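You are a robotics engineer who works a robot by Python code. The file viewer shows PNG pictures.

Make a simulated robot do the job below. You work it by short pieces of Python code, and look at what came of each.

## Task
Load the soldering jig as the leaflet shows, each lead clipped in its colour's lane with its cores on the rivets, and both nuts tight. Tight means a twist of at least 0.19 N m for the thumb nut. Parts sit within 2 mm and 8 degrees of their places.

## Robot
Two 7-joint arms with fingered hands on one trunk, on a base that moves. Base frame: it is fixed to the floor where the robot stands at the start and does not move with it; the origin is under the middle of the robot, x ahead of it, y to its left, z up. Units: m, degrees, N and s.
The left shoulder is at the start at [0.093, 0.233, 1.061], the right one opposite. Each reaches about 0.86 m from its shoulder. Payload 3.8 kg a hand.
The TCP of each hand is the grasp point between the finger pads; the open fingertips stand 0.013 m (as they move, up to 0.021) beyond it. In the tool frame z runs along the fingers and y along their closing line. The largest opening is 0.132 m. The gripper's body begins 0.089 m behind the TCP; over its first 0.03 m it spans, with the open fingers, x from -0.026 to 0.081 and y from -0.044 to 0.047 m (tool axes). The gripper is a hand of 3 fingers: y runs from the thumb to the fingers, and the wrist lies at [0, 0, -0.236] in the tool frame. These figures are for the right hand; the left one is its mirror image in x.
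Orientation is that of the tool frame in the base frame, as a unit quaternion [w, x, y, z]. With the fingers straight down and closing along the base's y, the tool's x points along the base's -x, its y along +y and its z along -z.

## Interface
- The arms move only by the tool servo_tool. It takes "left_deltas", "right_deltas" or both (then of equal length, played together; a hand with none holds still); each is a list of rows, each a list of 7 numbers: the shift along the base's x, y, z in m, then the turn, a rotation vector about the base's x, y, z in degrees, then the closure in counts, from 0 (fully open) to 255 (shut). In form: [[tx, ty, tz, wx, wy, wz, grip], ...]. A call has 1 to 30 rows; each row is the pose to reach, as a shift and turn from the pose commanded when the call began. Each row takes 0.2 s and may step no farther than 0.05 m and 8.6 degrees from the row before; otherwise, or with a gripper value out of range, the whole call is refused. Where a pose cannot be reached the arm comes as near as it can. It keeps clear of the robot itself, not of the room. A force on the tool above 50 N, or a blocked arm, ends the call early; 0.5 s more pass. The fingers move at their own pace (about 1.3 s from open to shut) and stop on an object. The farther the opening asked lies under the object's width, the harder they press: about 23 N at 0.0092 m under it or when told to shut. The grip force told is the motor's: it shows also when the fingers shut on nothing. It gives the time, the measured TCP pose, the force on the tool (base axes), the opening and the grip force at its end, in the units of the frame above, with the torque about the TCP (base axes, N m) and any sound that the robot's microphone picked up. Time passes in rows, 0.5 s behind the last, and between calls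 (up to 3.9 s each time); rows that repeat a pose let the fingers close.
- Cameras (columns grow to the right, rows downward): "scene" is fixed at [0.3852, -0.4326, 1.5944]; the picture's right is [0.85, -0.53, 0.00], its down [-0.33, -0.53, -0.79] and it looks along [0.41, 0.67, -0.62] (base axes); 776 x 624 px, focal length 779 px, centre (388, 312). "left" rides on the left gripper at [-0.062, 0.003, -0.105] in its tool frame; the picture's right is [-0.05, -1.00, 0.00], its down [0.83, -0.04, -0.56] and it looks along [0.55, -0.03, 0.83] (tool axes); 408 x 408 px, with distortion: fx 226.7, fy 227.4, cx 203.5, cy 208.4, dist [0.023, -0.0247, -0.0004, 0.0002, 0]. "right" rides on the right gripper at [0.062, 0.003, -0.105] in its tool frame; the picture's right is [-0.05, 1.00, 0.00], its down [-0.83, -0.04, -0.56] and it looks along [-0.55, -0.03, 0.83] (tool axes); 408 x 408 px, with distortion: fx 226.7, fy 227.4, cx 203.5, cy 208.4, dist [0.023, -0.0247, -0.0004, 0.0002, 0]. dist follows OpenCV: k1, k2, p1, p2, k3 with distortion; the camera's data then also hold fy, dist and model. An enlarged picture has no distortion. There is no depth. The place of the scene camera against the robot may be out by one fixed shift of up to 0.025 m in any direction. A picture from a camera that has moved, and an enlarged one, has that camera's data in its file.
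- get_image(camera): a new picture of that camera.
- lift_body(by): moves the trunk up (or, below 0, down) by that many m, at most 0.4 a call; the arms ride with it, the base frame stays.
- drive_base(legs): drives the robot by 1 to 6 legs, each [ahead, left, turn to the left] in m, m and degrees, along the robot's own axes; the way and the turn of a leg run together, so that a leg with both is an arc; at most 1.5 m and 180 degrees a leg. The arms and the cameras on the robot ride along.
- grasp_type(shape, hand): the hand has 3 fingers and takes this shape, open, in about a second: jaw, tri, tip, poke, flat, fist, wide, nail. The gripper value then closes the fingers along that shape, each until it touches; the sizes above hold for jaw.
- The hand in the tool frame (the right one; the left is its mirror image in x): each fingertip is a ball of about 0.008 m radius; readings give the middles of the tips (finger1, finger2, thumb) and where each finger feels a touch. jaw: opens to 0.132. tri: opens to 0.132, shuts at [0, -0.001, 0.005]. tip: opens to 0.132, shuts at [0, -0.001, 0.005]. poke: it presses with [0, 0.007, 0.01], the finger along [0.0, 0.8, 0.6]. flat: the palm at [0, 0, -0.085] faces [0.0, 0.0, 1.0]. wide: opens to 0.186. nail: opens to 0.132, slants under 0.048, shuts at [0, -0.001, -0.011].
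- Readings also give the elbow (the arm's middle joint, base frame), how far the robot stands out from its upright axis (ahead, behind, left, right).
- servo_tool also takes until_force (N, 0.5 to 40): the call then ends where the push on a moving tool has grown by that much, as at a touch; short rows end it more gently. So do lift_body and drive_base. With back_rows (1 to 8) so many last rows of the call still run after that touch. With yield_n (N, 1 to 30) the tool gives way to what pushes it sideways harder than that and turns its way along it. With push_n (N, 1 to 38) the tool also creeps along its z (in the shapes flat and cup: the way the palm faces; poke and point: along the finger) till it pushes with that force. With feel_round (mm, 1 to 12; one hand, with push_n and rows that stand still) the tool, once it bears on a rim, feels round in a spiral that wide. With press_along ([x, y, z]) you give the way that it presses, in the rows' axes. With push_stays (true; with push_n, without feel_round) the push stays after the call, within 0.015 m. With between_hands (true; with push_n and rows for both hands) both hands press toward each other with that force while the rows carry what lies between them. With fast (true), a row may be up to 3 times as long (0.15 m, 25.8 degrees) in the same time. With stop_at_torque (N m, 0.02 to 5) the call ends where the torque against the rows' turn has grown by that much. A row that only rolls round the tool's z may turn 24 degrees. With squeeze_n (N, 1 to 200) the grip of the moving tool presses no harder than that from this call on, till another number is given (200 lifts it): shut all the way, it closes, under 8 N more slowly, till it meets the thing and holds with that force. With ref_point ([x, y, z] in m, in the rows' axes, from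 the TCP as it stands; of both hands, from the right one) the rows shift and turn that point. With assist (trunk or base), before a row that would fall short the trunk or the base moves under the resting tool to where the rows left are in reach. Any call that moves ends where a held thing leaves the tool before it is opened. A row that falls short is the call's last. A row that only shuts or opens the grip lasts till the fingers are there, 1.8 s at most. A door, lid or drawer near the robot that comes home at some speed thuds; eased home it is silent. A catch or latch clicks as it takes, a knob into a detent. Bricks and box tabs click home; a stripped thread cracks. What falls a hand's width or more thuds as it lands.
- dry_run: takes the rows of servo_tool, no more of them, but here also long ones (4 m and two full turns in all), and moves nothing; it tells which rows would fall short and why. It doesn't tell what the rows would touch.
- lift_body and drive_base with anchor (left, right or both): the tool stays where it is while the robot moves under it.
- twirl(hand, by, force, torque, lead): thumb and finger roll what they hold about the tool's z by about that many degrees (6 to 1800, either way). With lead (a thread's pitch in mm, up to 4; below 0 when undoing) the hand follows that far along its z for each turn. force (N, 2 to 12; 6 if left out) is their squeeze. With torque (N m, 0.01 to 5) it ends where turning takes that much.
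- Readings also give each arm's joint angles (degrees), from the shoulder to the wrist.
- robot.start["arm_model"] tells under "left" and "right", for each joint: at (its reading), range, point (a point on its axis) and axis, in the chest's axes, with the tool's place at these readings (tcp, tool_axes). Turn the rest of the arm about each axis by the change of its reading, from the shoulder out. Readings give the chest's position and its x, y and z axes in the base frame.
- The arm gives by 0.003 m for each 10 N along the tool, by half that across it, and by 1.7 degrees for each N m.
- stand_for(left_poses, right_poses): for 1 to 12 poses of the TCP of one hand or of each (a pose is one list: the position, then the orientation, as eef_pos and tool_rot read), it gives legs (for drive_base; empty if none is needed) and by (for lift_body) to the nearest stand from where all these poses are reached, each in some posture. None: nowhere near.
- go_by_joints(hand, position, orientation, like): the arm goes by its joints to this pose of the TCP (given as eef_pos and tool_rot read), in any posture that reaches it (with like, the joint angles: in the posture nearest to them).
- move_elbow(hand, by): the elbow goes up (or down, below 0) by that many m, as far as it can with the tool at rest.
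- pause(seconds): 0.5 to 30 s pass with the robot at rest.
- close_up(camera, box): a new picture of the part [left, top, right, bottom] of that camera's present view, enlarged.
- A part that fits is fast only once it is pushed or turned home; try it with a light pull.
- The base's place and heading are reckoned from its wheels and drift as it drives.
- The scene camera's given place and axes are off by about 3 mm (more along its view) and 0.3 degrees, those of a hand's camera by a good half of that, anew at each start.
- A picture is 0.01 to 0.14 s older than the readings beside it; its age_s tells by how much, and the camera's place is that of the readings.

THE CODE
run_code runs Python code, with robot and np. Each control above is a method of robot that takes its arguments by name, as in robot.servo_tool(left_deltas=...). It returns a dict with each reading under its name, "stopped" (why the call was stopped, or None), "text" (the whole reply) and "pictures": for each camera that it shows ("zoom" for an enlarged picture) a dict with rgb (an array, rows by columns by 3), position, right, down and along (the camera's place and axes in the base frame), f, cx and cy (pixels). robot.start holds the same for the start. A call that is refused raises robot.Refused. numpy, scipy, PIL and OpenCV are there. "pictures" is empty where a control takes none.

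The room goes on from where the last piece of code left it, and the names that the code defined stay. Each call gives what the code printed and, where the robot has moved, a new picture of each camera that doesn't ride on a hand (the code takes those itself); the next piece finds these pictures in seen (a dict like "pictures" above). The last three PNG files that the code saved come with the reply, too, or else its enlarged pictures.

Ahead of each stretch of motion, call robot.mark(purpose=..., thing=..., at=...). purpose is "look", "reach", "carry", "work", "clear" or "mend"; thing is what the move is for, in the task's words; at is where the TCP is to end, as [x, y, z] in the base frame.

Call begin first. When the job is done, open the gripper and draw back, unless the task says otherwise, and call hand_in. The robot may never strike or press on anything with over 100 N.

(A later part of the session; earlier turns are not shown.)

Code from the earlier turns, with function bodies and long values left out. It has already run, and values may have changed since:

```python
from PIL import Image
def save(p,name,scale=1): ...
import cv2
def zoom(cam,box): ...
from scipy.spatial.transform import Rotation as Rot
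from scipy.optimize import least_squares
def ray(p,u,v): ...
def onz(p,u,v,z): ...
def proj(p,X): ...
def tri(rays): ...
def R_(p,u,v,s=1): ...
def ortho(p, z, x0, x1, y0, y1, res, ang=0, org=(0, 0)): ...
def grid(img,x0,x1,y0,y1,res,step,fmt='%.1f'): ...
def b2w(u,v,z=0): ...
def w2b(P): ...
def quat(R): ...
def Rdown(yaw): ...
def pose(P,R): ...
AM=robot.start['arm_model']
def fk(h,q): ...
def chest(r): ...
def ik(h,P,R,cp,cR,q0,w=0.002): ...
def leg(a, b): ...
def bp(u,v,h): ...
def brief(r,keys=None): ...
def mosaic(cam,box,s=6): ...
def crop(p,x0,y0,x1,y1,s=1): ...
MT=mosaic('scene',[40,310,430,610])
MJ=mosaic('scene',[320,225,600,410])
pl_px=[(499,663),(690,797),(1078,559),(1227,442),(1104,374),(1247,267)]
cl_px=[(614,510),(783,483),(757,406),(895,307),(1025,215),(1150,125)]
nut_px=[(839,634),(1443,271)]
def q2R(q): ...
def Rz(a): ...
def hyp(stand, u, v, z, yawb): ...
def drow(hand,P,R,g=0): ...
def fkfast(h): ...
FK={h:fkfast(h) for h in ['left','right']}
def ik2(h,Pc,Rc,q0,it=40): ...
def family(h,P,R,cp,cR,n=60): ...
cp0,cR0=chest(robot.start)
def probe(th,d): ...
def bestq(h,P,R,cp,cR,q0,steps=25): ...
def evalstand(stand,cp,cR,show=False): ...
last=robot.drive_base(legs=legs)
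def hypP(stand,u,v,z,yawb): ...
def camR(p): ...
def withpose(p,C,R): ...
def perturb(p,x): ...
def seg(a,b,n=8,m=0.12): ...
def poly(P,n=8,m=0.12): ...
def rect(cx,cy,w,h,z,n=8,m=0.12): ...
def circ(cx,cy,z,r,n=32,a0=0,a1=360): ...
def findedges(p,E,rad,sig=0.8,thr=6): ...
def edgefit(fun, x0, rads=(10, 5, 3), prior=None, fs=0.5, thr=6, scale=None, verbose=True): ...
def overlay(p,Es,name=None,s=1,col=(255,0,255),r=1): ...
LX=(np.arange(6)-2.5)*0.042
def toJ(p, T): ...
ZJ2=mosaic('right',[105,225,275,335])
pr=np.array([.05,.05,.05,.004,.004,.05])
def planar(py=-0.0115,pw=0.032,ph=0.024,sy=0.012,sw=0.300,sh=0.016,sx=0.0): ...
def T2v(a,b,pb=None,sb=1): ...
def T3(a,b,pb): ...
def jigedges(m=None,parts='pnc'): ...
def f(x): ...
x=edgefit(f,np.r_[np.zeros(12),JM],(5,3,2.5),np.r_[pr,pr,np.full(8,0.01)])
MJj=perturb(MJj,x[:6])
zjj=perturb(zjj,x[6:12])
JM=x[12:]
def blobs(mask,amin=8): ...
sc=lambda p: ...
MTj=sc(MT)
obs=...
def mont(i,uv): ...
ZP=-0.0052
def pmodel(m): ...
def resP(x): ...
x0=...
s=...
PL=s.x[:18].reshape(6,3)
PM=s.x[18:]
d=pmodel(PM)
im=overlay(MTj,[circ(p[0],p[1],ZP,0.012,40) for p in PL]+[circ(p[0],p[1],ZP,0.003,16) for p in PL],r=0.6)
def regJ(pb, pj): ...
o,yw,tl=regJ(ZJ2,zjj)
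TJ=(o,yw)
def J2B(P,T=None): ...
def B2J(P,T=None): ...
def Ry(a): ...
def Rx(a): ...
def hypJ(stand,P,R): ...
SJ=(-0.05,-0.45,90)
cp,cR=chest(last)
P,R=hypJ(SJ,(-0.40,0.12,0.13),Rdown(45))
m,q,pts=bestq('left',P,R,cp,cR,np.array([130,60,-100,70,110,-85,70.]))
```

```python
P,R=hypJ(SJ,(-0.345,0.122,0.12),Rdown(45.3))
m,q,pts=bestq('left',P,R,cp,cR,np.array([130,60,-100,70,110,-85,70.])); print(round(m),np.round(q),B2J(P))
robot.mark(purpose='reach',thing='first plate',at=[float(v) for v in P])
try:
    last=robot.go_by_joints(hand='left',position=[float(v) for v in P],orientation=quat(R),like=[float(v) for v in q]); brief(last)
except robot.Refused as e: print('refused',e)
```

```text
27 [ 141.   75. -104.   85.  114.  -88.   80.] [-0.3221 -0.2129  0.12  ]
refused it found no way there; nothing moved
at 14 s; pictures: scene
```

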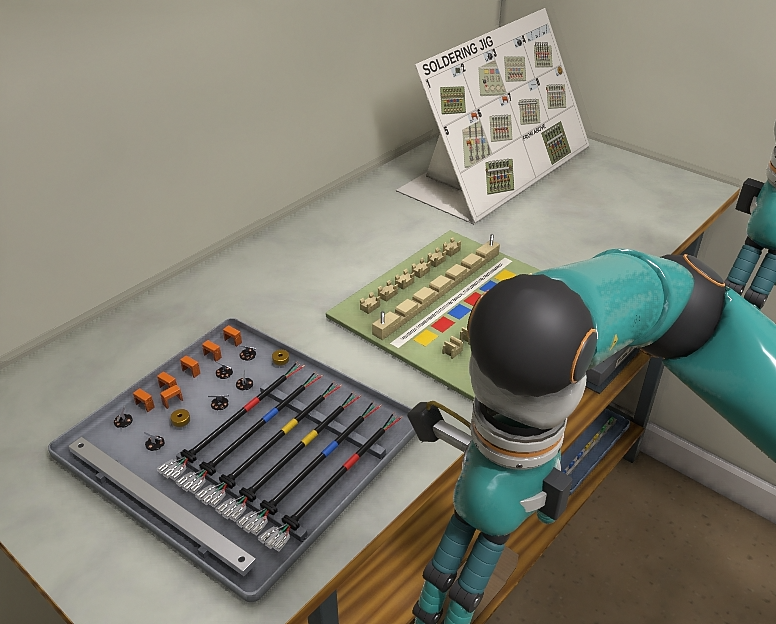

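```python
qa=np.array(last['left_joint angles'])
def pathdev(qa,qb):
    Ps=np.array([cp+cR@FK['left'](qa+(qb-qa)*t)[0] for t in np.linspace(0,1,21)])
    a,b=Ps[0],Ps[-1]; t=np.clip((Ps-a)@(b-a)/((b-a)@(b-a)),0,1)
    return round(float(np.linalg.norm(Ps-a-t[:,None]*(b-a),axis=1).max()),3),round(float(min(a[2],b[2])-Ps[:,2].min()),3)
print(pathdev(qa,q))
def famwalk(h,P,R,q0,step=10):
    Pc=cR.T@(P-cp); Rc=cR.T@R; q,ok,pts=ik2(h,Pc,Rc,q0); out=[]
    if not ok: return out
    out=[q]
    for sg in [1,-1]:
        qq=q.copy(); prev=None
        for s in range(40):
            n=np.linalg.svd(FK[h](qq)[3])[2][-1]
            if prev is None: n=n*sg
            elif n@prev<0: n=-n
            prev=n; q2,ok,pts=ik2(h,Pc,Rc,qq+step*n,8)
            if not ok or np.abs(q2-qq).max()<1: break
            qq=q2; out.append(qq) if sg>0 else out.insert(0,qq)
    return out
for zj_ in [0.12,0.06]:
  P,R=hypJ(SJ,(-0.345,0.122,zj_),Rdown(45.3)); print(zj_)
  for qq in famwalk('left',P,R,q,25): print(np.round(qq),pathdev(qa,qq))
  print('A')
  for qq in famwalk('left',P,R,q+[0,0,0,0,-180,175,-180],40): print(np.round(qq),pathdev(qa,qq))
```

```text
(0.534, 0.0)
0.12
[ 164.   64. -145.   84.  136.  -72.   68.] (0.639, 0.0)
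[ 165.   64. -146.   84.  137.  -71.   67.] (0.642, 0.0)
[ 164.   64. -145.   84.  136.  -72.   68.] (0.639, 0.0)
[ 165.   64. -146.   84.  137.  -71.   67.] (0.642, 0.0)
[ 164.   64. -145.   84.  136.  -72.   68.] (0.639, 0.0)
[ 165.   64. -146.   84.  137.  -71.   67.] (0.642, 0.0)
[ 164.   64. -145.   84.  136.  -72.   68.] (0.639, 0.0)
[ 165.   64. -146.   84.  137.  -71.   67.] (0.642, 0.0)
[ 164.   64. -145.   84.  136.  -72.   68.] (0.639, 0.0)
[ 165.   64. -146.   84.  137.  -71.   67.] (0.642, 0.0)
[ 164.   64. -145.   84.  136.  -72.   68.] (0.639, 0.0)
[ 165.   64. -146.   84.  137.  -71.   67.] (0.642, 0.0)
[ 164.   64. -145.   84.  136.  -72.   68.] (0.639, 0.0)
[ 165.   64. -146.   84.  137.  -71.   67.] (0.642, 0.0)
[ 164.   64. -145.   84.  136.  -72.   68.] (0.639, 0.0)
[ 165.   64. -146.   84.  137.  -71.   67.] (0.642, 0.0)
[ 164.   64. -145.   84.  136.  -72.   68.] (0.639, 0.0)
[ 165.   64. -146.   84.  137.  -71.   67.] (0.642, 0.0)
[ 164.   64. -145.   84.  136.  -72.   68.] (0.639, 0.0)
[ 165.   64. -146.   84.  137.  -71.   67.] (0.642, 0.0)
[ 164.   64. -145.   84.  136.  -72.   68.] (0.639, 0.0)
[ 165.   64. -146.   84.  137.  -71.   67.] (0.642, 0.0)
[ 164.   64. -145.   84.  136.  -72.   68.] (0.639, 0.0)
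[ 165.   64. -146.   84.  137.  -71.   67.] (0.642, 0.0)
[ 164.   64. -145.   84.  136.  -72.   68.] (0.639, 0.0)
[ 165.   64. -146.   84.  137.  -71.   67.] (0.642, 0.0)
[ 164.   64. -145.   84.  136.  -72.   68.] (0.639, 0.0)
[ 165.   64. -146.   84.  137.  -71.   67.] (0.642, 0.0)
[ 164.   64. -145.   84.  136.  -72.   68.] (0.639, 0.0)
[ 165.   64. -146.   84.  137.  -71.   67.] (0.642, 0.0)
[ 164.   64. -145.   84.  136.  -72.   68.] (0.639, 0.0)
[ 165.   64. -146.   84.  137.  -71.   67.] (0.642, 0.0)
[ 164.   64. -145.   84.  136.  -72.   68.] (0.639, 0.0)
[ 165.   64. -146.   84.  137.  -71.   67.] (0.642, 0.0)
[ 164.   64. -145.   84.  136.  -72.   68.] (0.639, 0.0)
[ 165.   64. -146.   84.  137.  -71.   67.] (0.642, 0.0)
[ 164.   64. -145.   84.  136.  -72.   68.] (0.639, 0.0)
[ 165.   64. -147.   84.  137.  -71.   67.] (0.643, 0.0)
[ 162.   67. -140.   84.  132.  -74.   70.] (0.626, 0.0)
[ 152.   72. -122.   84.  122.  -81.   76.] (0.585, 0.0)
[ 141.   75. -104.   85.  114.  -88.   80.] (0.534, 0.0)
[129.  76. -85.  85. 107. -96.  82.] (0.478, 0.0)
[ 117.   74.  -66.   84.  100. -103.   84.] (0.422, 0.0)
[ 106.   70.  -48.   84.   91. -112.   85.] (0.364, 0.0)
[ 103.   68.  -42.   84.   88. -115.   85.] (0.346, 0.0)
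A
[ 165.   64. -147.   84.  -43.   71. -113.] (0.82, 0.0)
[ 158.   69. -133.   84.  -52.   77. -108.] (0.8, 0.0)
[ 141.   75. -104.   85.  -66.   88. -101.] (0.748, 0.0)
[122.  75. -74.  85. -77. 100. -97.] (0.688, 0.0)
[104.  69. -45.  84. -90. 113. -95.] (0.625, 0.0)
[103.  68. -42.  84. -92. 115. -95.] (0.619, 0.0)
0.06
[ 159.   64. -147.   87.  135.  -63.   69.] (0.659, 0.0)
[ 157.   66. -141.   88.  130.  -66.   72.] (0.644, 0.0)
[ 147.   72. -124.   88.  120.  -73.   77.] (0.594, 0.0)
[ 136.   75. -106.   88.  111.  -81.   81.] (0.543, 0.0)
[123.  76. -87.  88. 104. -88.  83.] (0.488, 0.0)
[111.  75. -68.  88.  98. -96.  85.] (0.431, 0.0)
[ 100.   70.  -50.   88.   90. -105.   86.] (0.373, 0.0)
[  91.   64.  -33.   87.   80. -115.   85.] (0.317, 0.0)
A
[ 159.   64. -146.   87.  -46.   63. -111.] (0.807, 0.0)
[ 153.   69. -134.   88.  -54.   69. -106.] (0.786, 0.0)
[ 136.   75. -106.   88.  -68.   81.  -99.] (0.734, 0.0)
[116.  76. -76.  88. -79.  92. -96.] (0.673, 0.0)
[ 98.  70. -47.  88. -92. 106. -95.] (0.609, 0.0)
[  91.   63.  -32.   87. -100.  115.  -96.] (0.575, 0.0)
at 14 s; pictures: none, as the robot has not moved
```

```python
P,R=hypJ(SJ,(-0.345,0.122,0.12),Rdown(45.3))
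qb,ok,_=ik2('left',cR.T@(P-cp),cR.T@R,[115,74,-62,84,98,-105,84.]); print(np.round(qb),ok)
lo,hi=np.array(AM['left']['range']).T
def path(qa,qb,n=11): return np.array([cp+cR@FK['left'](qa+(qb-qa)*t)[0] for t in np.linspace(0,1,n)])
def cost(qm):
    p1=path(qa,qm); p2=path(qm,qb); Ps=np.vstack([p1,p2]); L=np.linalg.norm(np.diff(Ps,axis=0),axis=1).sum()
    return L+10*max(0,0.97-p1[:,2].min())+10*max(0,0.95-p2[:,2].min())+0.002*np.abs(qm-(qa+qb)/2).sum()*0.5
from scipy.optimize import minimize
s=minimize(cost,(qa+qb)/2,bounds=list(zip(lo+4,hi-4)),method='Powell',options=dict(maxfev=3000)); qm=s.x
print(np.round(qm),s.fun,pathdev(qa,qm),pathdev(qm,qb))
print(np.array([B2J(p) for p in np.vstack([path(qa,qm,5),path(qm,qb,5)])]))
pm,Rm,pts,_=FK['left'](qm); print('elbow',cR0@pts[3]+cp0,'tool z',(cR0@Rm)[:,2])
```

```text
[ 114.   73.  -63.   84.   98. -105.   84.] True
[  80.   43.    7.   93.   -6. -111.   39.] 0.7847089385652642 (0.148, 0.0) (0.098, 0.0)
[[-0.4948 -0.3855  0.214 ]
 [-0.5724 -0.3354  0.2544]
 [-0.5962 -0.268   0.3002]
 [-0.5608 -0.1818  0.286 ]
 [-0.4997 -0.1216  0.1675]
 [-0.4997 -0.1216  0.1675]
 [-0.4007 -0.0882  0.1856]
 [-0.3392 -0.1024  0.167 ]
 [-0.3194 -0.1488  0.1371]
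 [-0.3222 -0.213   0.12  ]]
elbow [0.3538 0.3798 0.9228] tool z [ 0.5143  0.5821 -0.6298]
at 14 s; pictures: none, as the robot has not moved
```

```python
pm,Rm,_,_=FK['left'](qm); Pm=cp+cR@pm; Rm=cR@Rm
U,_,Vt=np.linalg.svd(Rm); Rm=U@Vt
robot.mark(purpose='reach',thing='first plate',at=[float(v) for v in P])
try:
    last=robot.go_by_joints(hand='left',position=[float(v) for v in Pm],orientation=quat(Rm),like=[float(v) for v in qm]); print(last['left_joint angles'],last['stopped'])
    last=robot.go_by_joints(hand='left',position=[float(v) for v in P],orientation=quat(R),like=[float(v) for v in qb]); brief(last)
except robot.Refused as e: print('refused',e)
```

```text
[88.9, 73.6, -32.4, 93.4, 34.8, -102.7, 73.1] None
time_s: 20.4 | left_eef_pos: [0.7803, 0.0248, 0.958] | left_tool_rot: [-0.001, -0.502, 0.865, 0.0] | left_force: [0.4, 0.1, 0.0] | left_moment: [0.05, -0.05, 0.0] | left_grip_width: 0.1319 | left_grasp_force: 0.1 | left_joint angles: [112.3, 72.9, -60.6, 84.6, 97.1, -105.4, 84.7] | left_elbow: [0.6889, -0.248, 1.1146] | right_eef_pos: [1.0893, -0.0971, 1.0693] | right_tool_rot: [0.001, 0.795, -0.607, 0.0] | right_force: [0.2, -0.1, 0.1] | right_moment: [-0.01, -0.02, 0.0] | right_grip_width: 0.1317 | right_grasp_force: 0.0 | right_joint angles: [132.6, 35.7, -50.0, 99.0, 113.0, -114.7, 11.7] | right_elbow: [1.3409, -0.001, 1.1686] | trunk travel left (down, up): [-0.35, 0.132] | robot x, y, heading: [1.2125, -0.4522, 105.0] | stands out: [0.642, 0.28, 0.518, 0.312] | chest position: [1.196, -0.4048, 1.0527]
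at 20 s; pictures: scene
```

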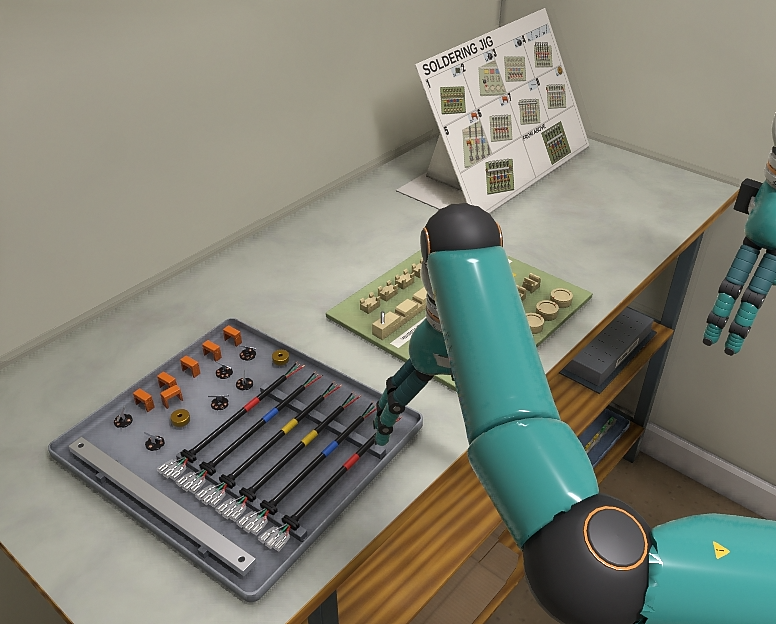

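```python
def drows(hand,poses,g=0):
    # unwrap so that successive rows are near
    return [drow(hand,P,R,g) for P,R in poses]
def test(stand,seq,rightpose=((0.27,-0.04,0.09),30)):
    L=[(np.array(last['left_eef_pos']),q2R(last['left_tool_rot']))]+[hypJ(stand,s[:3],Rdown(s[3])) for s in seq]
    Pr,Rr=hypJ(stand,rightpose[0],Ry(rightpose[1])@Rdown(180))
    tx=robot.dry_run(left_deltas=drows('left',L),right_deltas=[drow('right',Pr,Rr)]*len(L))['text'].split('\n')[0]
    return 'ok' if tx.startswith('every') else tx[:210]
seqs={'plates':[(-0.498,0.189,0.06,34),(-0.498,0.189,0.01,34),(-0.498,0.189,0.07,34),(-0.105,-0.117,0.07,-21),(-0.105,-0.117,0.025,-21),(-0.105,-0.117,0.07,-21),(-0.30,0.165,0.07,115),(-0.30,0.165,0.01,115),(-0.30,0.165,0.07,115),(0.105,-0.117,0.07,-21),(0.105,-0.117,0.025,-21)],
'leads':[(-0.38,-0.1,0.06,5),(-0.38,-0.1,0.0,5),(-0.38,-0.1,0.08,5),(0.105,0.01,0.08,-90),(0.105,0.01,0.015,-90),(0.105,0.01,0.08,-90),(-0.38,-0.06,0.06,5),(-0.38,-0.06,0.0,5),(-0.38,-0.06,0.08,5),(-0.105,0.01,0.08,-90),(-0.105,0.01,0.015,-90)],
'clips':[(-0.461,0.192,0.06,95),(-0.461,0.192,0.01,95),(-0.461,0.192,0.07,95),(-0.105,-0.061,0.07,0),(-0.105,-0.061,0.025,0),(-0.294,0.206,0.07,95),(0.105,-0.061,0.07,0),(0.105,-0.061,0.025,0)],
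'bar':[(-0.552,0.038,0.06,95),(-0.552,0.038,0.0,95),(-0.552,0.038,0.1,95),(0,0.0435,0.1,0),(0,0.0435,0.02,0),(-0.276,0.12,0.07,0),(0.14,0.0435,0.09,-60),(0.14,0.0435,0.03,-60)]}
for stand in [(-0.05,-0.45,90),(-0.05,-0.47,90),(-0.03,-0.45,90)]:
    print(stand)
    for k,sq in seqs.items(): print('  ',k,test(stand,sq))
LT=mosaic('left',[60,60,350,350],3); save(LT,'a.png')
```

```text
(-0.05, -0.45, 90)
   plates ok
   leads ok
   clips ok
   bar ok
(-0.05, -0.47, 90)
   plates ok
   leads ok
   clips ok
   bar ok
(-0.03, -0.45, 90)
   plates ok
   leads ok
   clips ok
   bar ok
at 20 s; pictures: scene, a.png
```

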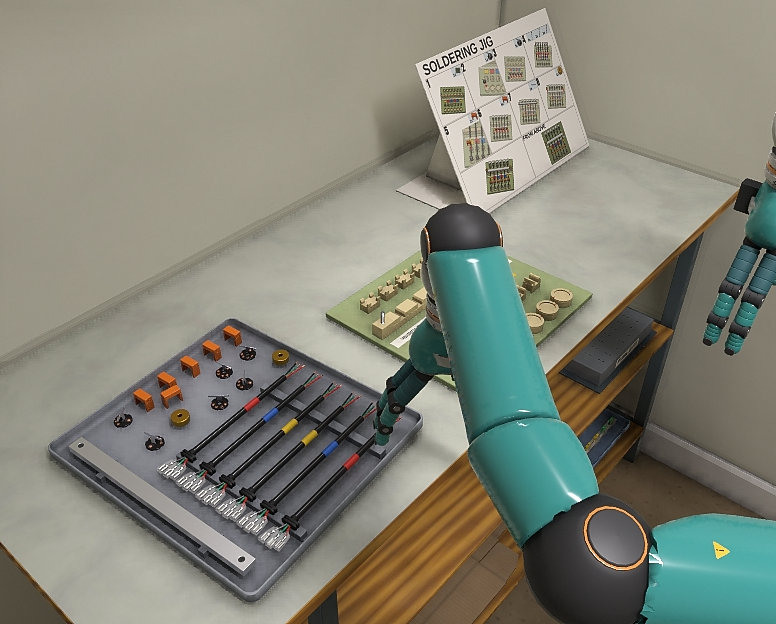

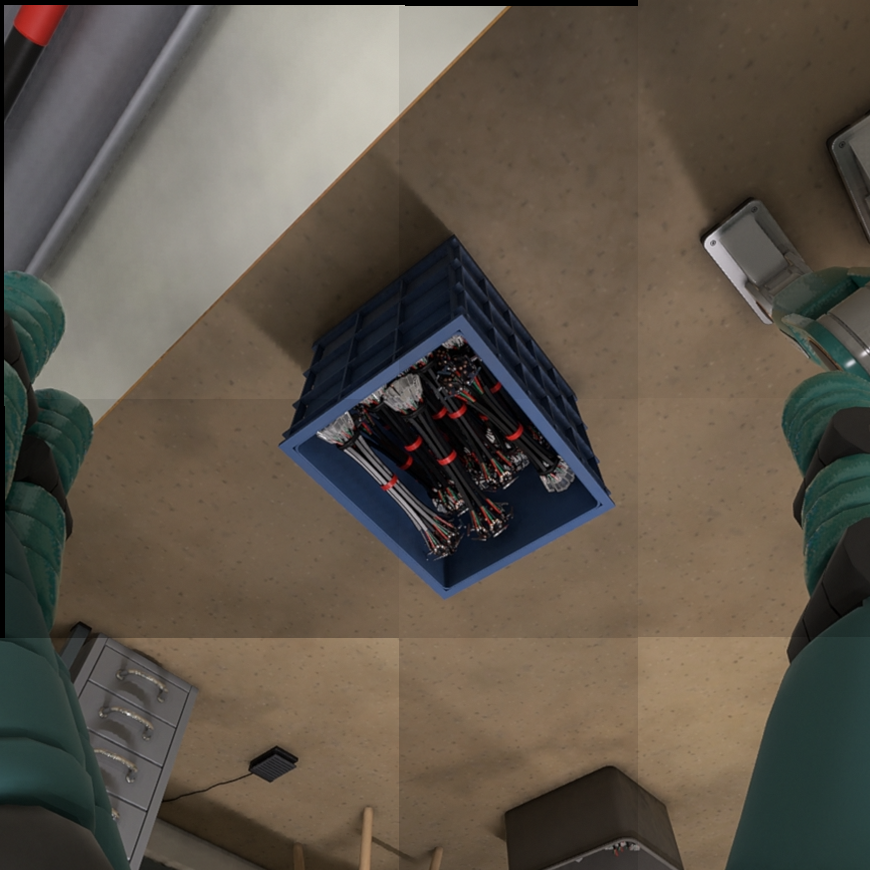

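```python
tg=J2B((-0.045,-0.455,0)); l=leg(last['robot x, y, heading'],(tg[0],tg[1],TJ[1]+90)); print(l)
robot.mark(purpose='reach',thing='first plate',at=[float(v) for v in J2B((-0.345,0.122,0.12))])
last=robot.drive_base(legs=[l]); brief(last)
print('robot in jig frame',B2J(list(last['robot x, y, heading'][:2])+[0]),last['robot x, y, heading'][2]-TJ[1])
L3=mosaic('left',[0,0,408,408],3); R3=mosaic('right',[0,0,408,408],3)
save(L3,'a.png'); overlay(toJ(R3,TJ),[jigedges()],'b.png')
```

```text
[0.33255673524664126, 0.013293165924662245, 0.5277661803208105]
time_s: 23.0 | left_eef_pos: [0.6787, 0.3403, 0.957] | left_tool_rot: [-0.001, -0.503, 0.864, 0.0] | left_force: [-0.5, 1.4, -0.4] | left_moment: [-0.02, -0.01, 0.0] | left_grip_width: 0.1319 | left_grasp_force: 0.0 | left_joint angles: [112.3, 72.9, -60.5, 84.6, 97.0, -105.4, 84.7] | left_elbow: [0.5864, 0.0683, 1.1105] | right_eef_pos: [0.988, 0.2204, 1.0685] | right_tool_rot: [0.001, 0.795, -0.606, 0.001] | right_force: [0.1, -0.6, -0.1] | right_moment: [-0.03, -0.03, -0.01] | right_grip_width: 0.1317 | right_grasp_force: 0.1 | right_joint angles: [132.7, 35.7, -50.0, 99.0, 113.0, -114.8, 11.7] | right_elbow: [1.2376, 0.3173, 1.1704] | trunk travel left (down, up): [-0.354, 0.128] | robot x, y, heading: [1.1061, -0.1286, 105.3] | stands out: [0.642, 0.28, 0.518, 0.312] | chest position: [1.0969, -0.0874, 1.0534]
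robot in jig frame [-0.0491 -0.4473 -0.8369] 89.77223381967919
at 23 s; pictures: scene, a.png, b.png
```

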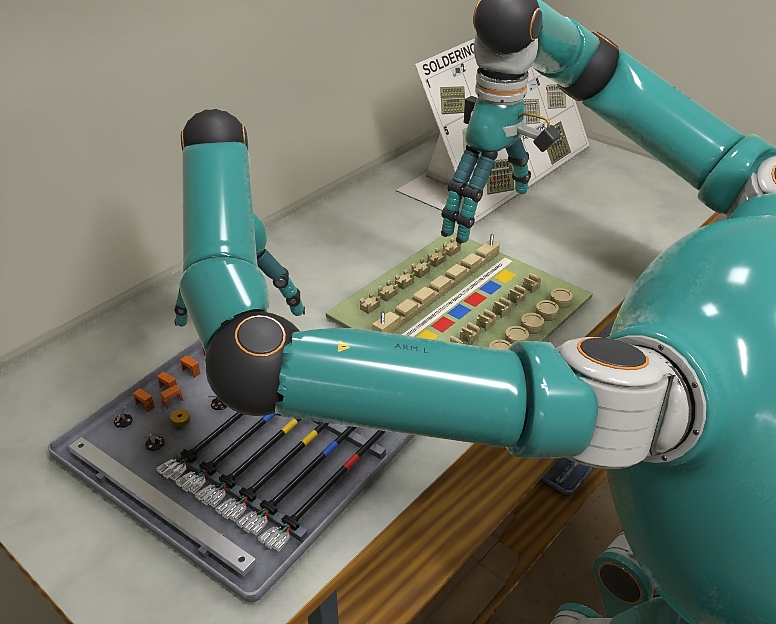

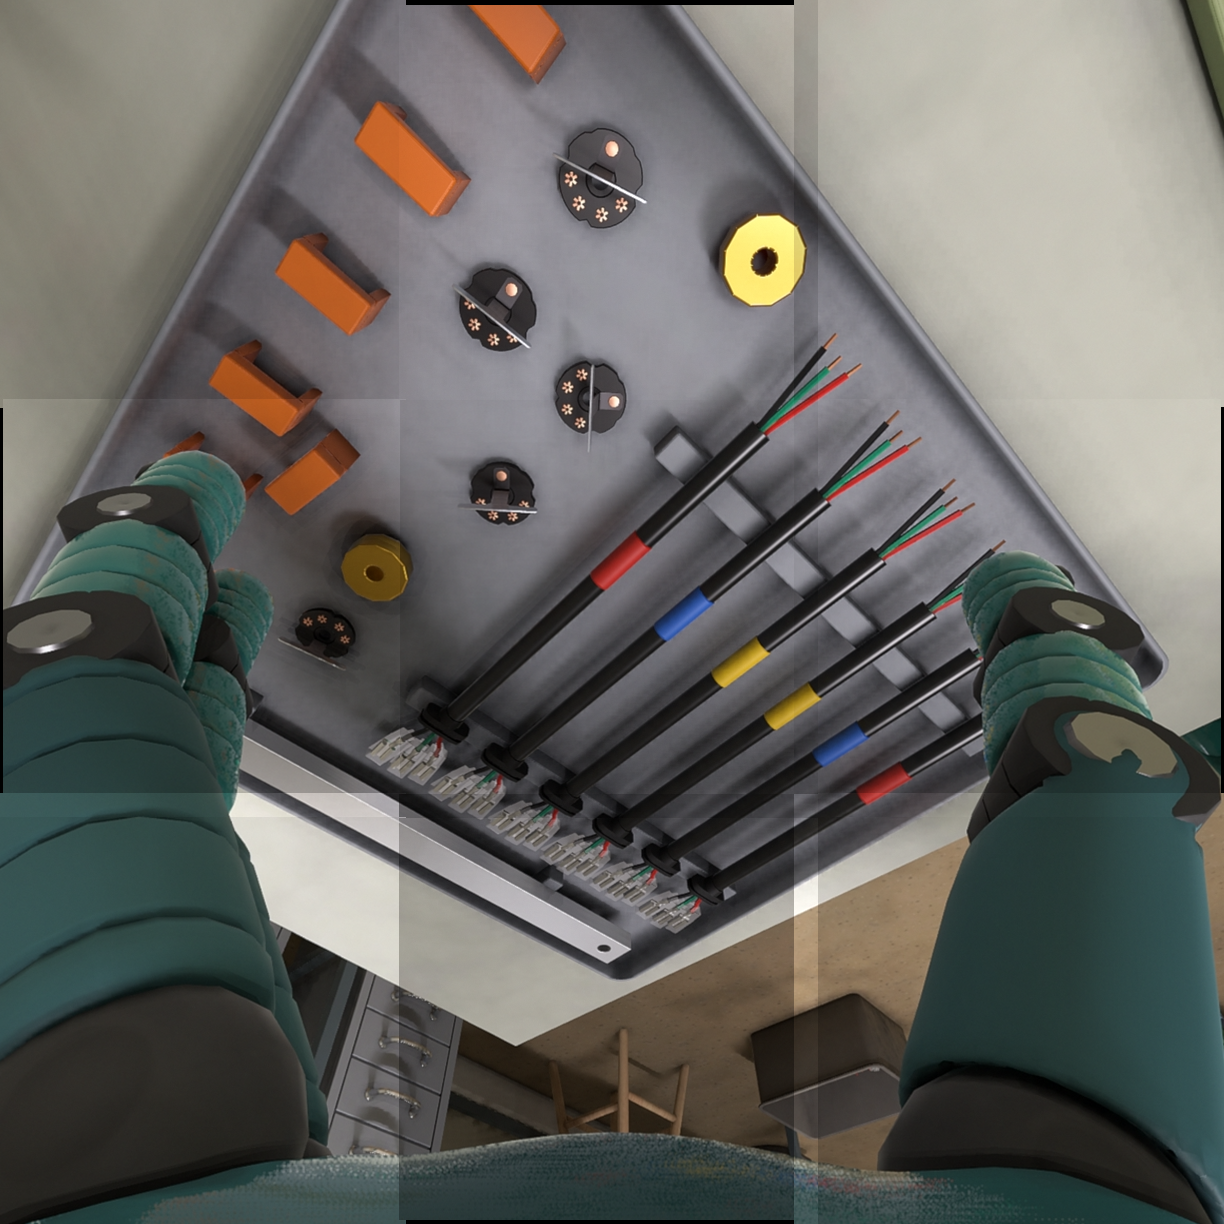

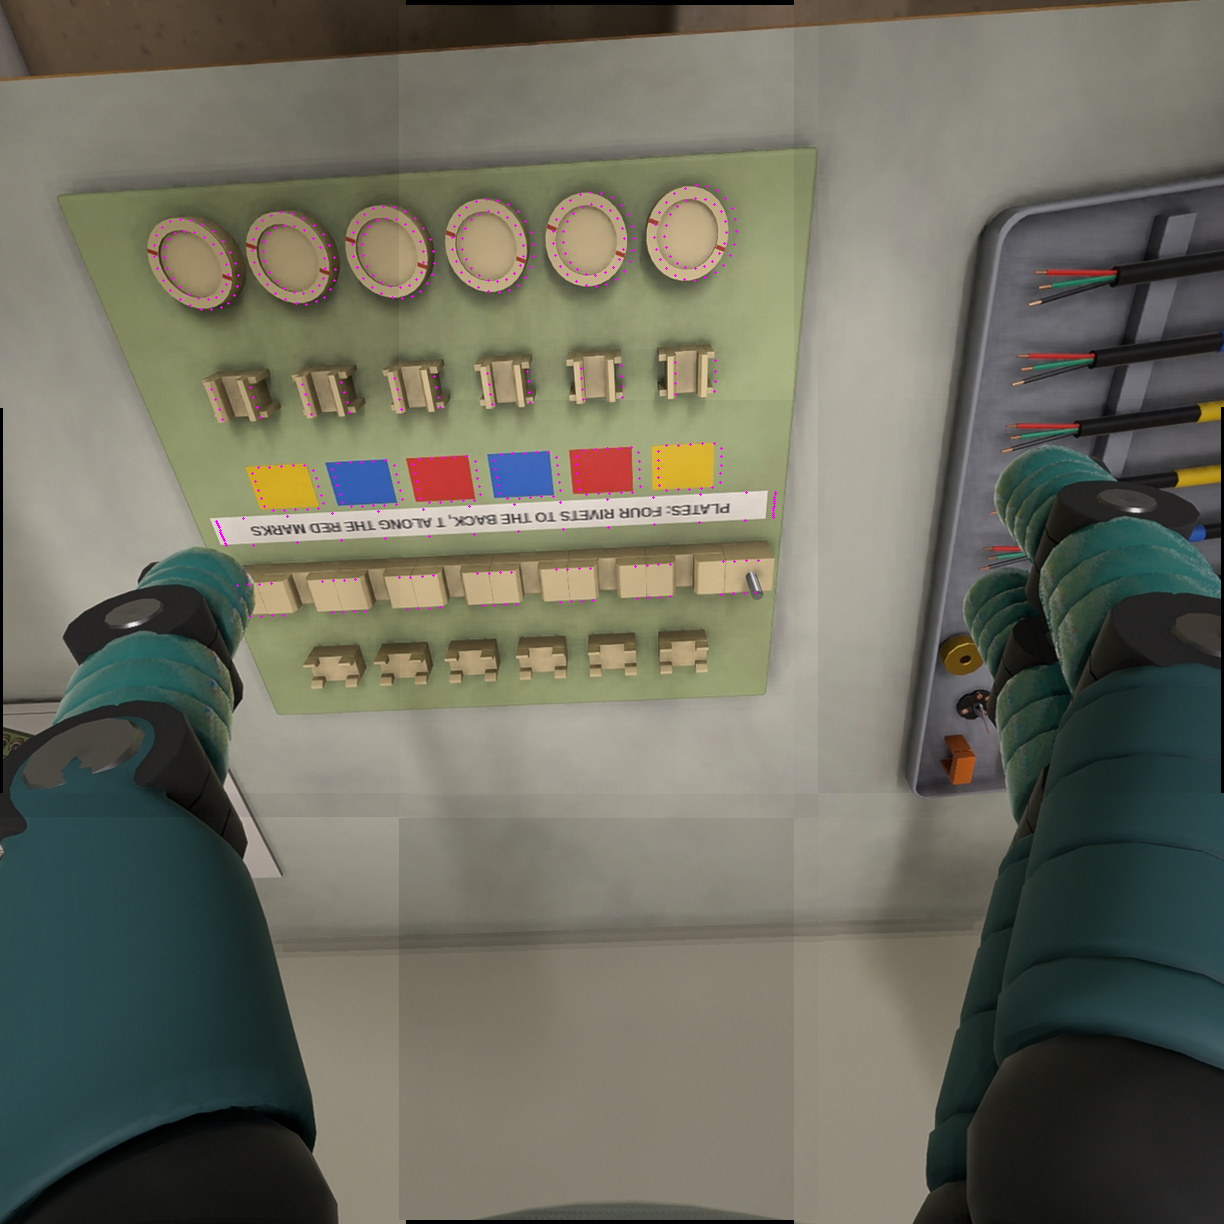

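```python
R3=mosaic('right',[10,40,290,250],5); R3j=toJ(R3,TJ)
x=edgefit(lambda x:[(perturb(R3j,x),planar())],np.zeros(6),(22,12,6),pr); R3j=perturb(R3j,x)
x=edgefit(lambda x:[(perturb(R3j,x),jigedges())],np.zeros(6),(6,3,2.5),pr); R3j=perturb(R3j,x)
print(regJ(R3,R3j))
def f(x): return [(perturb(MJj,x[:6]),jigedges(x[18:])),(perturb(zjj,x[6:12]),jigedges(x[18:])),(perturb(R3j,x[12:18]),jigedges(x[18:]))]
x=edgefit(f,np.r_[np.zeros(18),JM],(3,2.5),np.r_[pr,pr,pr,np.full(8,0.01)])
MJj=perturb(MJj,x[:6]); zjj=perturb(zjj,x[6:12]); R3j=perturb(R3j,x[12:18]); JM=x[18:]; print(JM*1000)
o,yw,tl=regJ(R3,R3j); print(o,yw,tl); TJ=(o,yw); MTj=sc(MT)
print('scene cam',regJ(MJ,MJj),regJ(ZJ2,zjj))
def toolpose(r,h): return np.array(r[h+'_eef_pos'],float),q2R(r[h+'_tool_rot'])
HE={'right':[(toolpose(last,'right'),(R3['position'],camR(R3)),(R3j['position'],camR(R3j)))],'left':[]}
L3h=mosaic('left',[60,0,340,320],6); L3j=toJ(L3h,TJ); L3tool=toolpose(last,'left')
def platepts(p,z=None,m=None):
    d=pmodel(PM if m is None else m); return np.array([np.array([p[0],p[1],ZP if z is None else z])+Rz(p[2])@d[k] for k in ['s1','s2','s3','s4','b','tA','tB']])
im=overlay(L3j,[platepts(p) for p in PL],r=2); im.crop((150,200,1300,1400)).save('a.png')
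```

```text
edges 174 inliers 174 med 0.05
edges 539 inliers 535 med 0.12
(array([1.0374, 0.3163, 0.8353]), np.float64(15.321378504372836), array([ 0.026 , -0.1488,  0.    ]))
edges 1571 inliers 1562 med 0.12
[-116.7926   14.0206   16.9463   12.7155  -61.3643   20.8788   43.4921   20.6688]
[1.0374 0.3163 0.8352] 15.318798626578573 [-0.0252 -0.1645 -0.    ]
scene cam (array([1.0006, 0.3359, 0.8435]), np.float64(17.15428446296233), array([ 0.157 ,  0.1604, -0.    ])) (array([1.0337, 0.3156, 0.8369]), np.float64(15.525536488423272), array([ 0.09  , -0.1429, -0.    ]))
at 23 s; pictures: a.png
```

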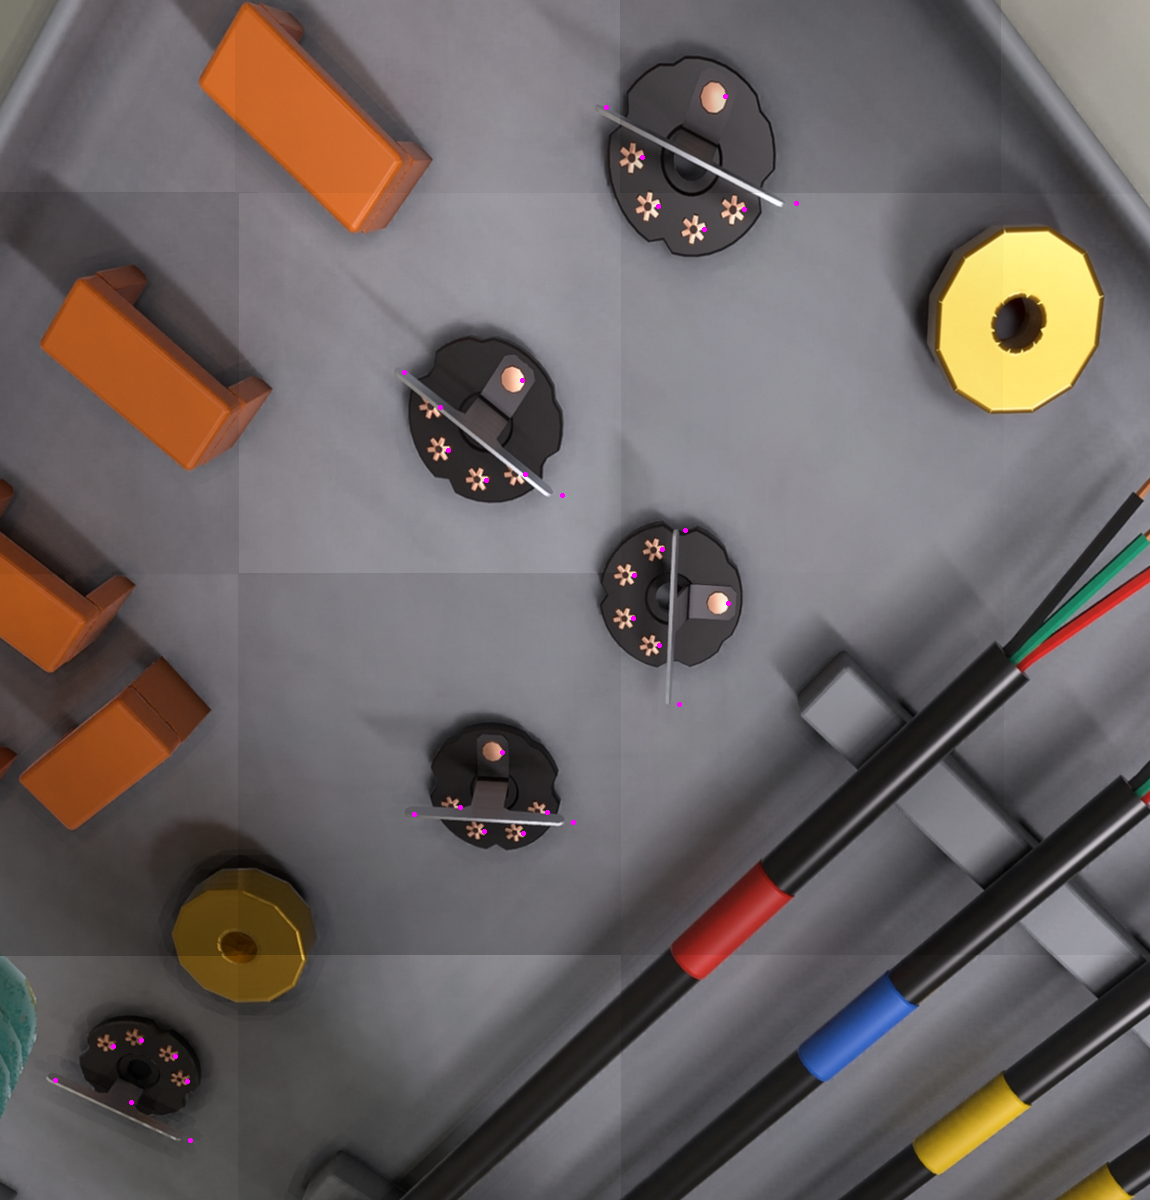

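```python
G={'left':0,'right':0}
def pose6R(p): return Rot.from_rotvec([p[4],p[5],0],degrees=True).as_matrix()@Rdown(p[3])
YAW={'left':45.0,'right':90.0}
def cur6(hand,r=None):
    P,R=toolpose(r or last,hand); Pj=B2J(P); Rj=Rz(-TJ[1])@R
    z=-Rj[:,2]; ax=np.cross([0,0,1.],z); s=np.linalg.norm(ax); tv=ax/(s+1e-12)*np.degrees(np.arctan2(s,z[2]))
    Y=Rot.from_rotvec(-tv,degrees=True).as_matrix()@Rj; yw=np.degrees(np.arctan2(-Y[0,1],Y[1,1]))
    yw=YAW[hand]+(yw-YAW[hand]+180)%360-180
    return np.r_[Pj,yw,tv[:2]]
def full(p): p=list(p); return np.array(p+[0]*(6-len(p)),float)
def curve(pts,blend=0.03):
    pts=[full(p) for p in pts]; out=[pts[0]]
    ln=lambda a,b: max(np.linalg.norm((a-b)[:3]),np.linalg.norm((a-b)[3:])*0.002,1e-9)
    for i in range(1,len(pts)-1):
        a,b,c=pts[i-1],pts[i],pts[i+1]
        p0=b+(a-b)*min(0.5,blend/ln(a,b)); p1=b+(c-b)*min(0.5,blend/ln(b,c))
        out+=[(1-t)**2*p0+2*t*(1-t)*b+t*t*p1 for t in np.linspace(0,1,9)]
    out.append(pts[-1]); return np.array(out)
def sample(C,v=0.042,w=8.0,n=None,ease=2.0):
    d=np.diff(C,axis=0); c=np.maximum(np.linalg.norm(d[:,:3],axis=1)/v,np.linalg.norm(d[:,3:],axis=1)/w)+1e-9
    S=np.r_[0,np.cumsum(c)]; N=n or int(np.ceil(S[-1]+ease))
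    N=min(max(N,int(np.ceil(S[-1])),1),30)
    e=min(ease,N/2,max(N-S[-1],1e-3)); t=np.linspace(0,N,N*20+1); vel=np.minimum(1,np.minimum(t,N-t)/e+1e-6)
    s=np.cumsum(vel); s=(s-s[0])/(s[-1]-s[0])*S[-1]; s=s[20::20]
    return np.c_[tuple(np.interp(s,S,C[:,k]) for k in range(6))]
def torows(hand,Q,g):
    g=np.broadcast_to(g,len(Q)); return [[float(v) for v in drow(hand,J2B(q[:3]),Rz(TJ[1])@pose6R(q),int(round(gi)))] for q,gi in zip(Q,g)]
def gcount(w): return int(round(np.clip(255*(1-w/0.132),0,255)))
def status(r,hand='left'):
    print('%s %s w=%.4f grip=%.1f F=%s M=%s q=%s %s'%(hand,np.round(cur6(hand,r)*[1000,1000,1000,1,1,1],1),r[hand+'_grip_width'],r[hand+'_grasp_force'],r[hand+'_force'],r[hand+'_moment'],np.round(r[hand+'_joint angles']).astype(int),
      {k:v for k,v in r.items() if k not in robot.start or (k=='stopped' and v)}))
def move(wps,g=None,hand='left',v=0.042,w=8.0,blend=0.03,hold=0,ease=2.0,quiet=False,other=None,**kw):
    global last
    Q=sample(curve([cur6(hand)]+list(wps),blend),v,w,ease=ease)
    if other is not None:
        oh='right' if hand=='left' else 'left'; Co=curve([cur6(oh)]+list(other),blend); n=max(len(Q),len(sample(Co)))
        Q=sample(curve([cur6(hand)]+list(wps),blend),v,w,n=n,ease=ease); kw[oh+'_deltas']=torows(oh,sample(Co,n=n),G[oh]); YAW[oh]=full(other[-1])[3]
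    if hold: Q=np.vstack([Q]+[Q[-1:]]*hold)
    gg=G[hand] if g is None else (g(Q) if callable(g) else g)
    kw[hand+'_deltas']=torows(hand,Q,gg)
    last=robot.servo_tool(**kw); G[hand]=kw[hand+'_deltas'][-1][6]; YAW[hand]=Q[-1][3]
    if not quiet: status(last,hand)
    return last
def mark(purpose,thing,pj): robot.mark(purpose=purpose,thing=thing,at=[round(float(v),4) for v in J2B(pj[:3])])
# camera fit on the rivets
def copper(p):
    im=p['rgb'].astype(int); m=(im[...,0]>110)&(im[...,0]>1.12*im[...,1])&(im[...,0]>1.25*im[...,2])&(im[...,2]>0.38*im[...,0])
    return m
uvL={5:dict(s1=(632,158),s2=(648,206),s3=(693,229),s4=(733,210),b=(714,97)),4:dict(s2=(439,449),s3=(477,479),b=(512,379)),3:dict(s1=(653,549),s2=(625,574),s3=(624,618),s4=(651,645),b=(718,603)),2:dict(s2=(476,830),s3=(514,832),b=(492,751)),1:dict(s1=(180,1079),s2=(168,1054),s3=(134,1038),s4=(106,1043))}
d=pmodel(PM)
def rs(x):
    p=perturb(L3j,x); return np.r_[np.concatenate([proj(p,np.array([PL[i][0],PL[i][1],ZP])+Rz(PL[i][2])@d[k])-np.array(uv)-[150,200] for i in uvL for k,uv in uvL[i].items()]),x/pr*0.3]
s=least_squares(rs,np.zeros(6),x_scale=1e-3); print(s.x,np.std(s.fun)); L3f=perturb(L3j,s.x)
tgt=(PL[3][0],PL[3][1],0.04,PL[3][2])
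mark('reach','first plate',tgt)
last=robot.grasp_type(shape='tip',hand='left')
move([tgt],gcount(0.022),other=[(0.20,-0.08,0.2,150,0,20),(0.27,-0.04,0.09,180,0,30)],blend=0.1); status(last,'right'); print(last['left_fingertips'])
La=mosaic('left',[104,104,304,304],4); save(La,'a.png')
Ra=mosaic('right',[100,120,300,300],5); overlay(toJ(Ra,TJ),[jigedges()],'b.png')
```

```text
[ 0.0016 -0.0033  0.0009  0.0096  0.0018  0.0017] 0.3824997427150308
left [-344.5  122.    40.5   45.4   -0.     0.1] w=0.0217 grip=0.1 F=[-0.4, -0.7, 0.2] M=[0.02, -0.03, 0.03] q=[105  74 -63  88  94 -96  84] {"left joints allow a turn about the tool's z of": [250.0, -80.0], "right joints allow a turn about the tool's z of": [350.0, -10.0]}
right [271.6 -40.5  89.8 179.9   0.1  30.3] w=0.1317 grip=0.0 F=[-0.3, -0.7, -0.8] M=[-0.01, -0.01, -0.04] q=[  74  116  -46  114  139  -71 -162] {"left joints allow a turn about the tool's z of": [250.0, -80.0], "right joints allow a turn about the tool's z of": [350.0, -10.0]}
[[-0.012, 0.0193, 0.0049], [0.0116, 0.0193, 0.0053], [0.0002, -0.0196, 0.0038]]
at 27 s; pictures: scene, a.png, b.png
```

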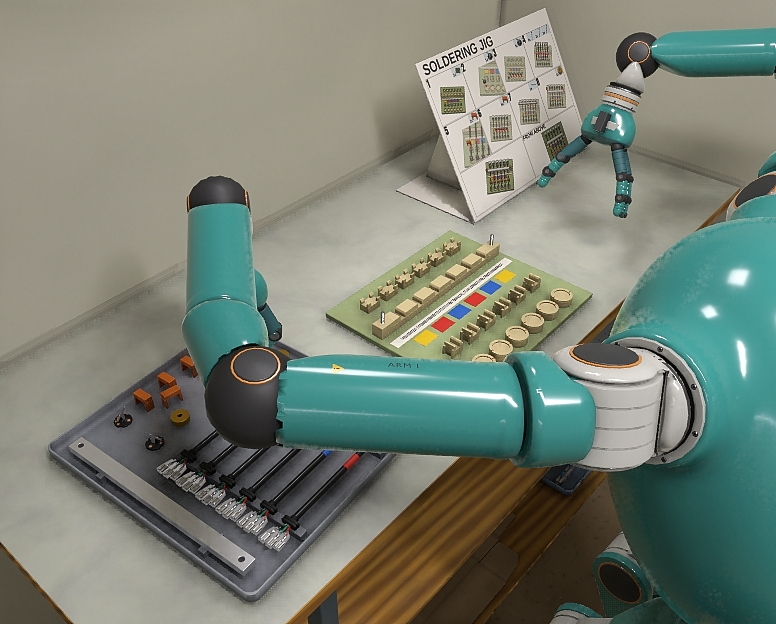

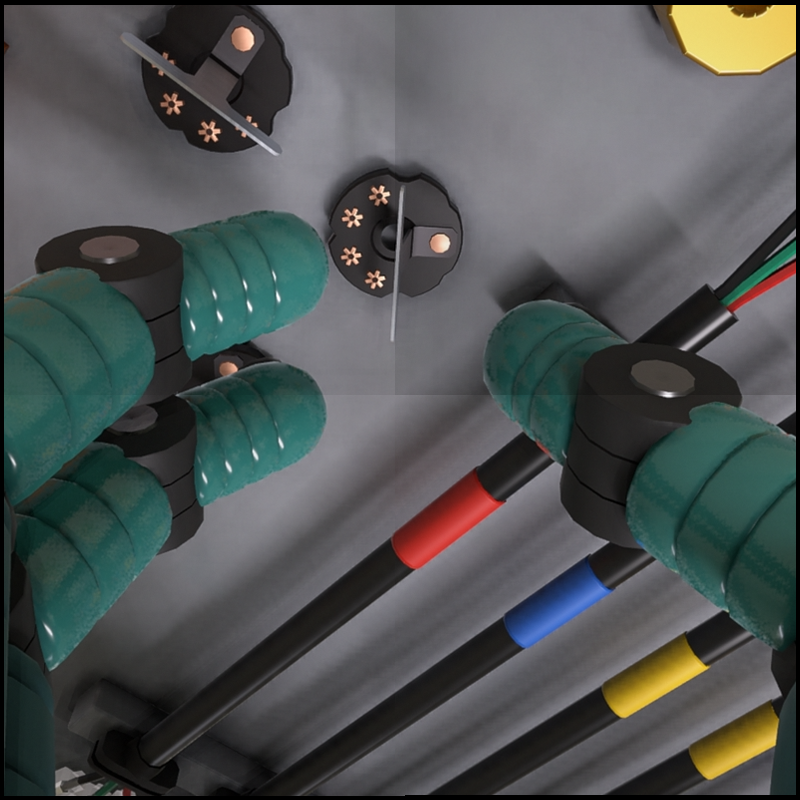

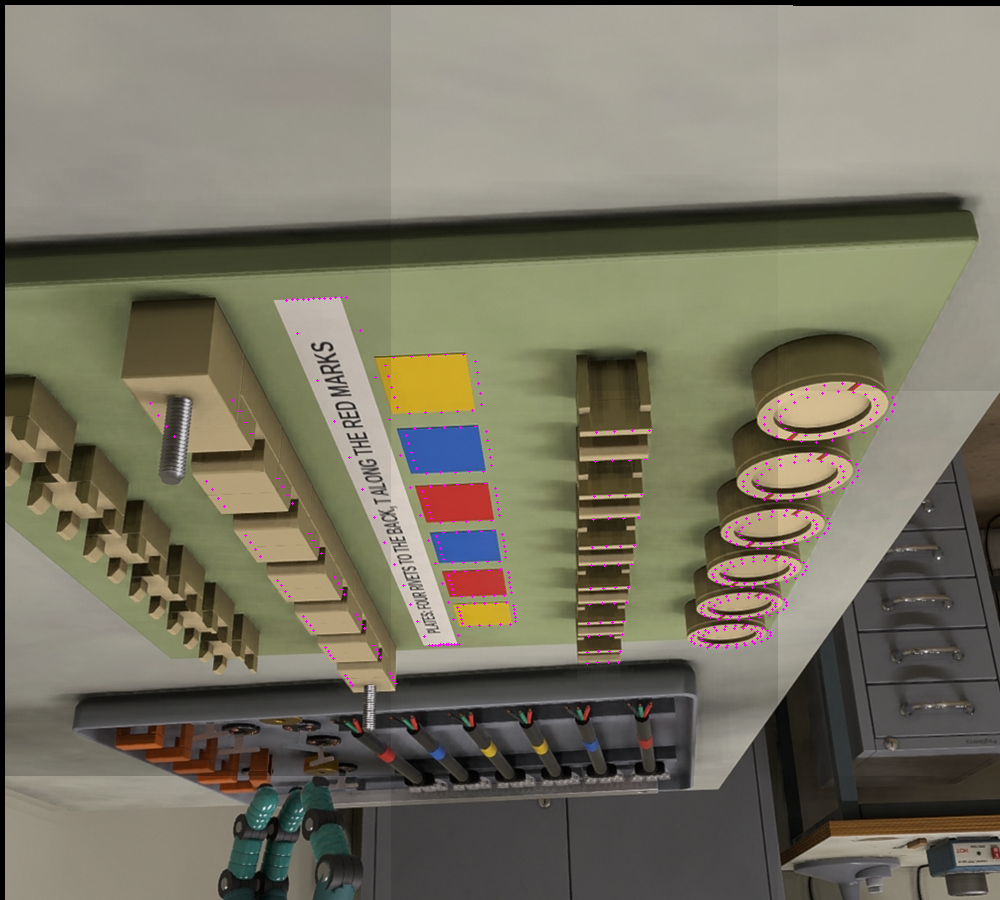

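```python
def totool(p,tp):
    P,R=tp; return withpose(p,R.T@(np.array(p['position'])-P),R.T@camR(p))
Latool=toolpose(last,'left'); La6=mosaic('left',[120,104,290,240],6); Lat=totool(La6,Latool); print(Lat['position'],camR(Lat).T)
def sphere_edge(p,c,r,toward,a0=-60,a1=60,n=20):
    v=c-p['position']; D=np.linalg.norm(v); v=v/D; e1=toward-v*(toward@v); e1/=np.linalg.norm(e1); e2=np.cross(v,e1)
    a=np.radians(np.linspace(a0,a1,n))[:,None]; rr=r*np.sqrt(1-(r/D)**2); cc=c-v*r*r/D
    return np.c_[cc+rr*(np.cos(a)*e1+np.sin(a)*e2),-np.sin(a)*e1+np.cos(a)*e2]
fts=np.mean([robot.get_image(camera='left').get('left_fingertips',last['left_fingertips']) for i in range(3)],0); print(fts)
tow=[np.array([0,-1,0.5]),np.array([0,-1,0.5]),np.array([0,1,1.0])]
overlay(Lat,[sphere_edge(Lat,c,0.008,t,-90,90) for c,t in zip(fts,tow)],'a.png',r=1.5)
for i in range(3):
    f=lambda x:[(Lat,sphere_edge(Lat,fts[i]+[x[0],x[1],0],x[2],tow[i],-65,65,30))]
    print(edgefit(f,[0,0,0.008],(25,12,6,3))*1000)
```

```text
[-0.0622  0.0036 -0.1051] [[-0.0497 -0.9988 -0.0007]
 [ 0.8314 -0.041  -0.5542]
 [ 0.5534 -0.0281  0.8324]]
[[-0.012   0.0193  0.0049]
 [ 0.0116  0.0193  0.0053]
 [ 0.0002 -0.0196  0.0038]]
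edges 30 inliers 27 med 0.25
[-0.0281 -1.7584  7.3006]
edges 30 inliers 26 med 0.33
[-0.2597 -1.4586  7.4552]
edges 26 inliers 16 med 0.52
[-0.02   -0.7568  8.8598]
at 27 s; pictures: a.png
```

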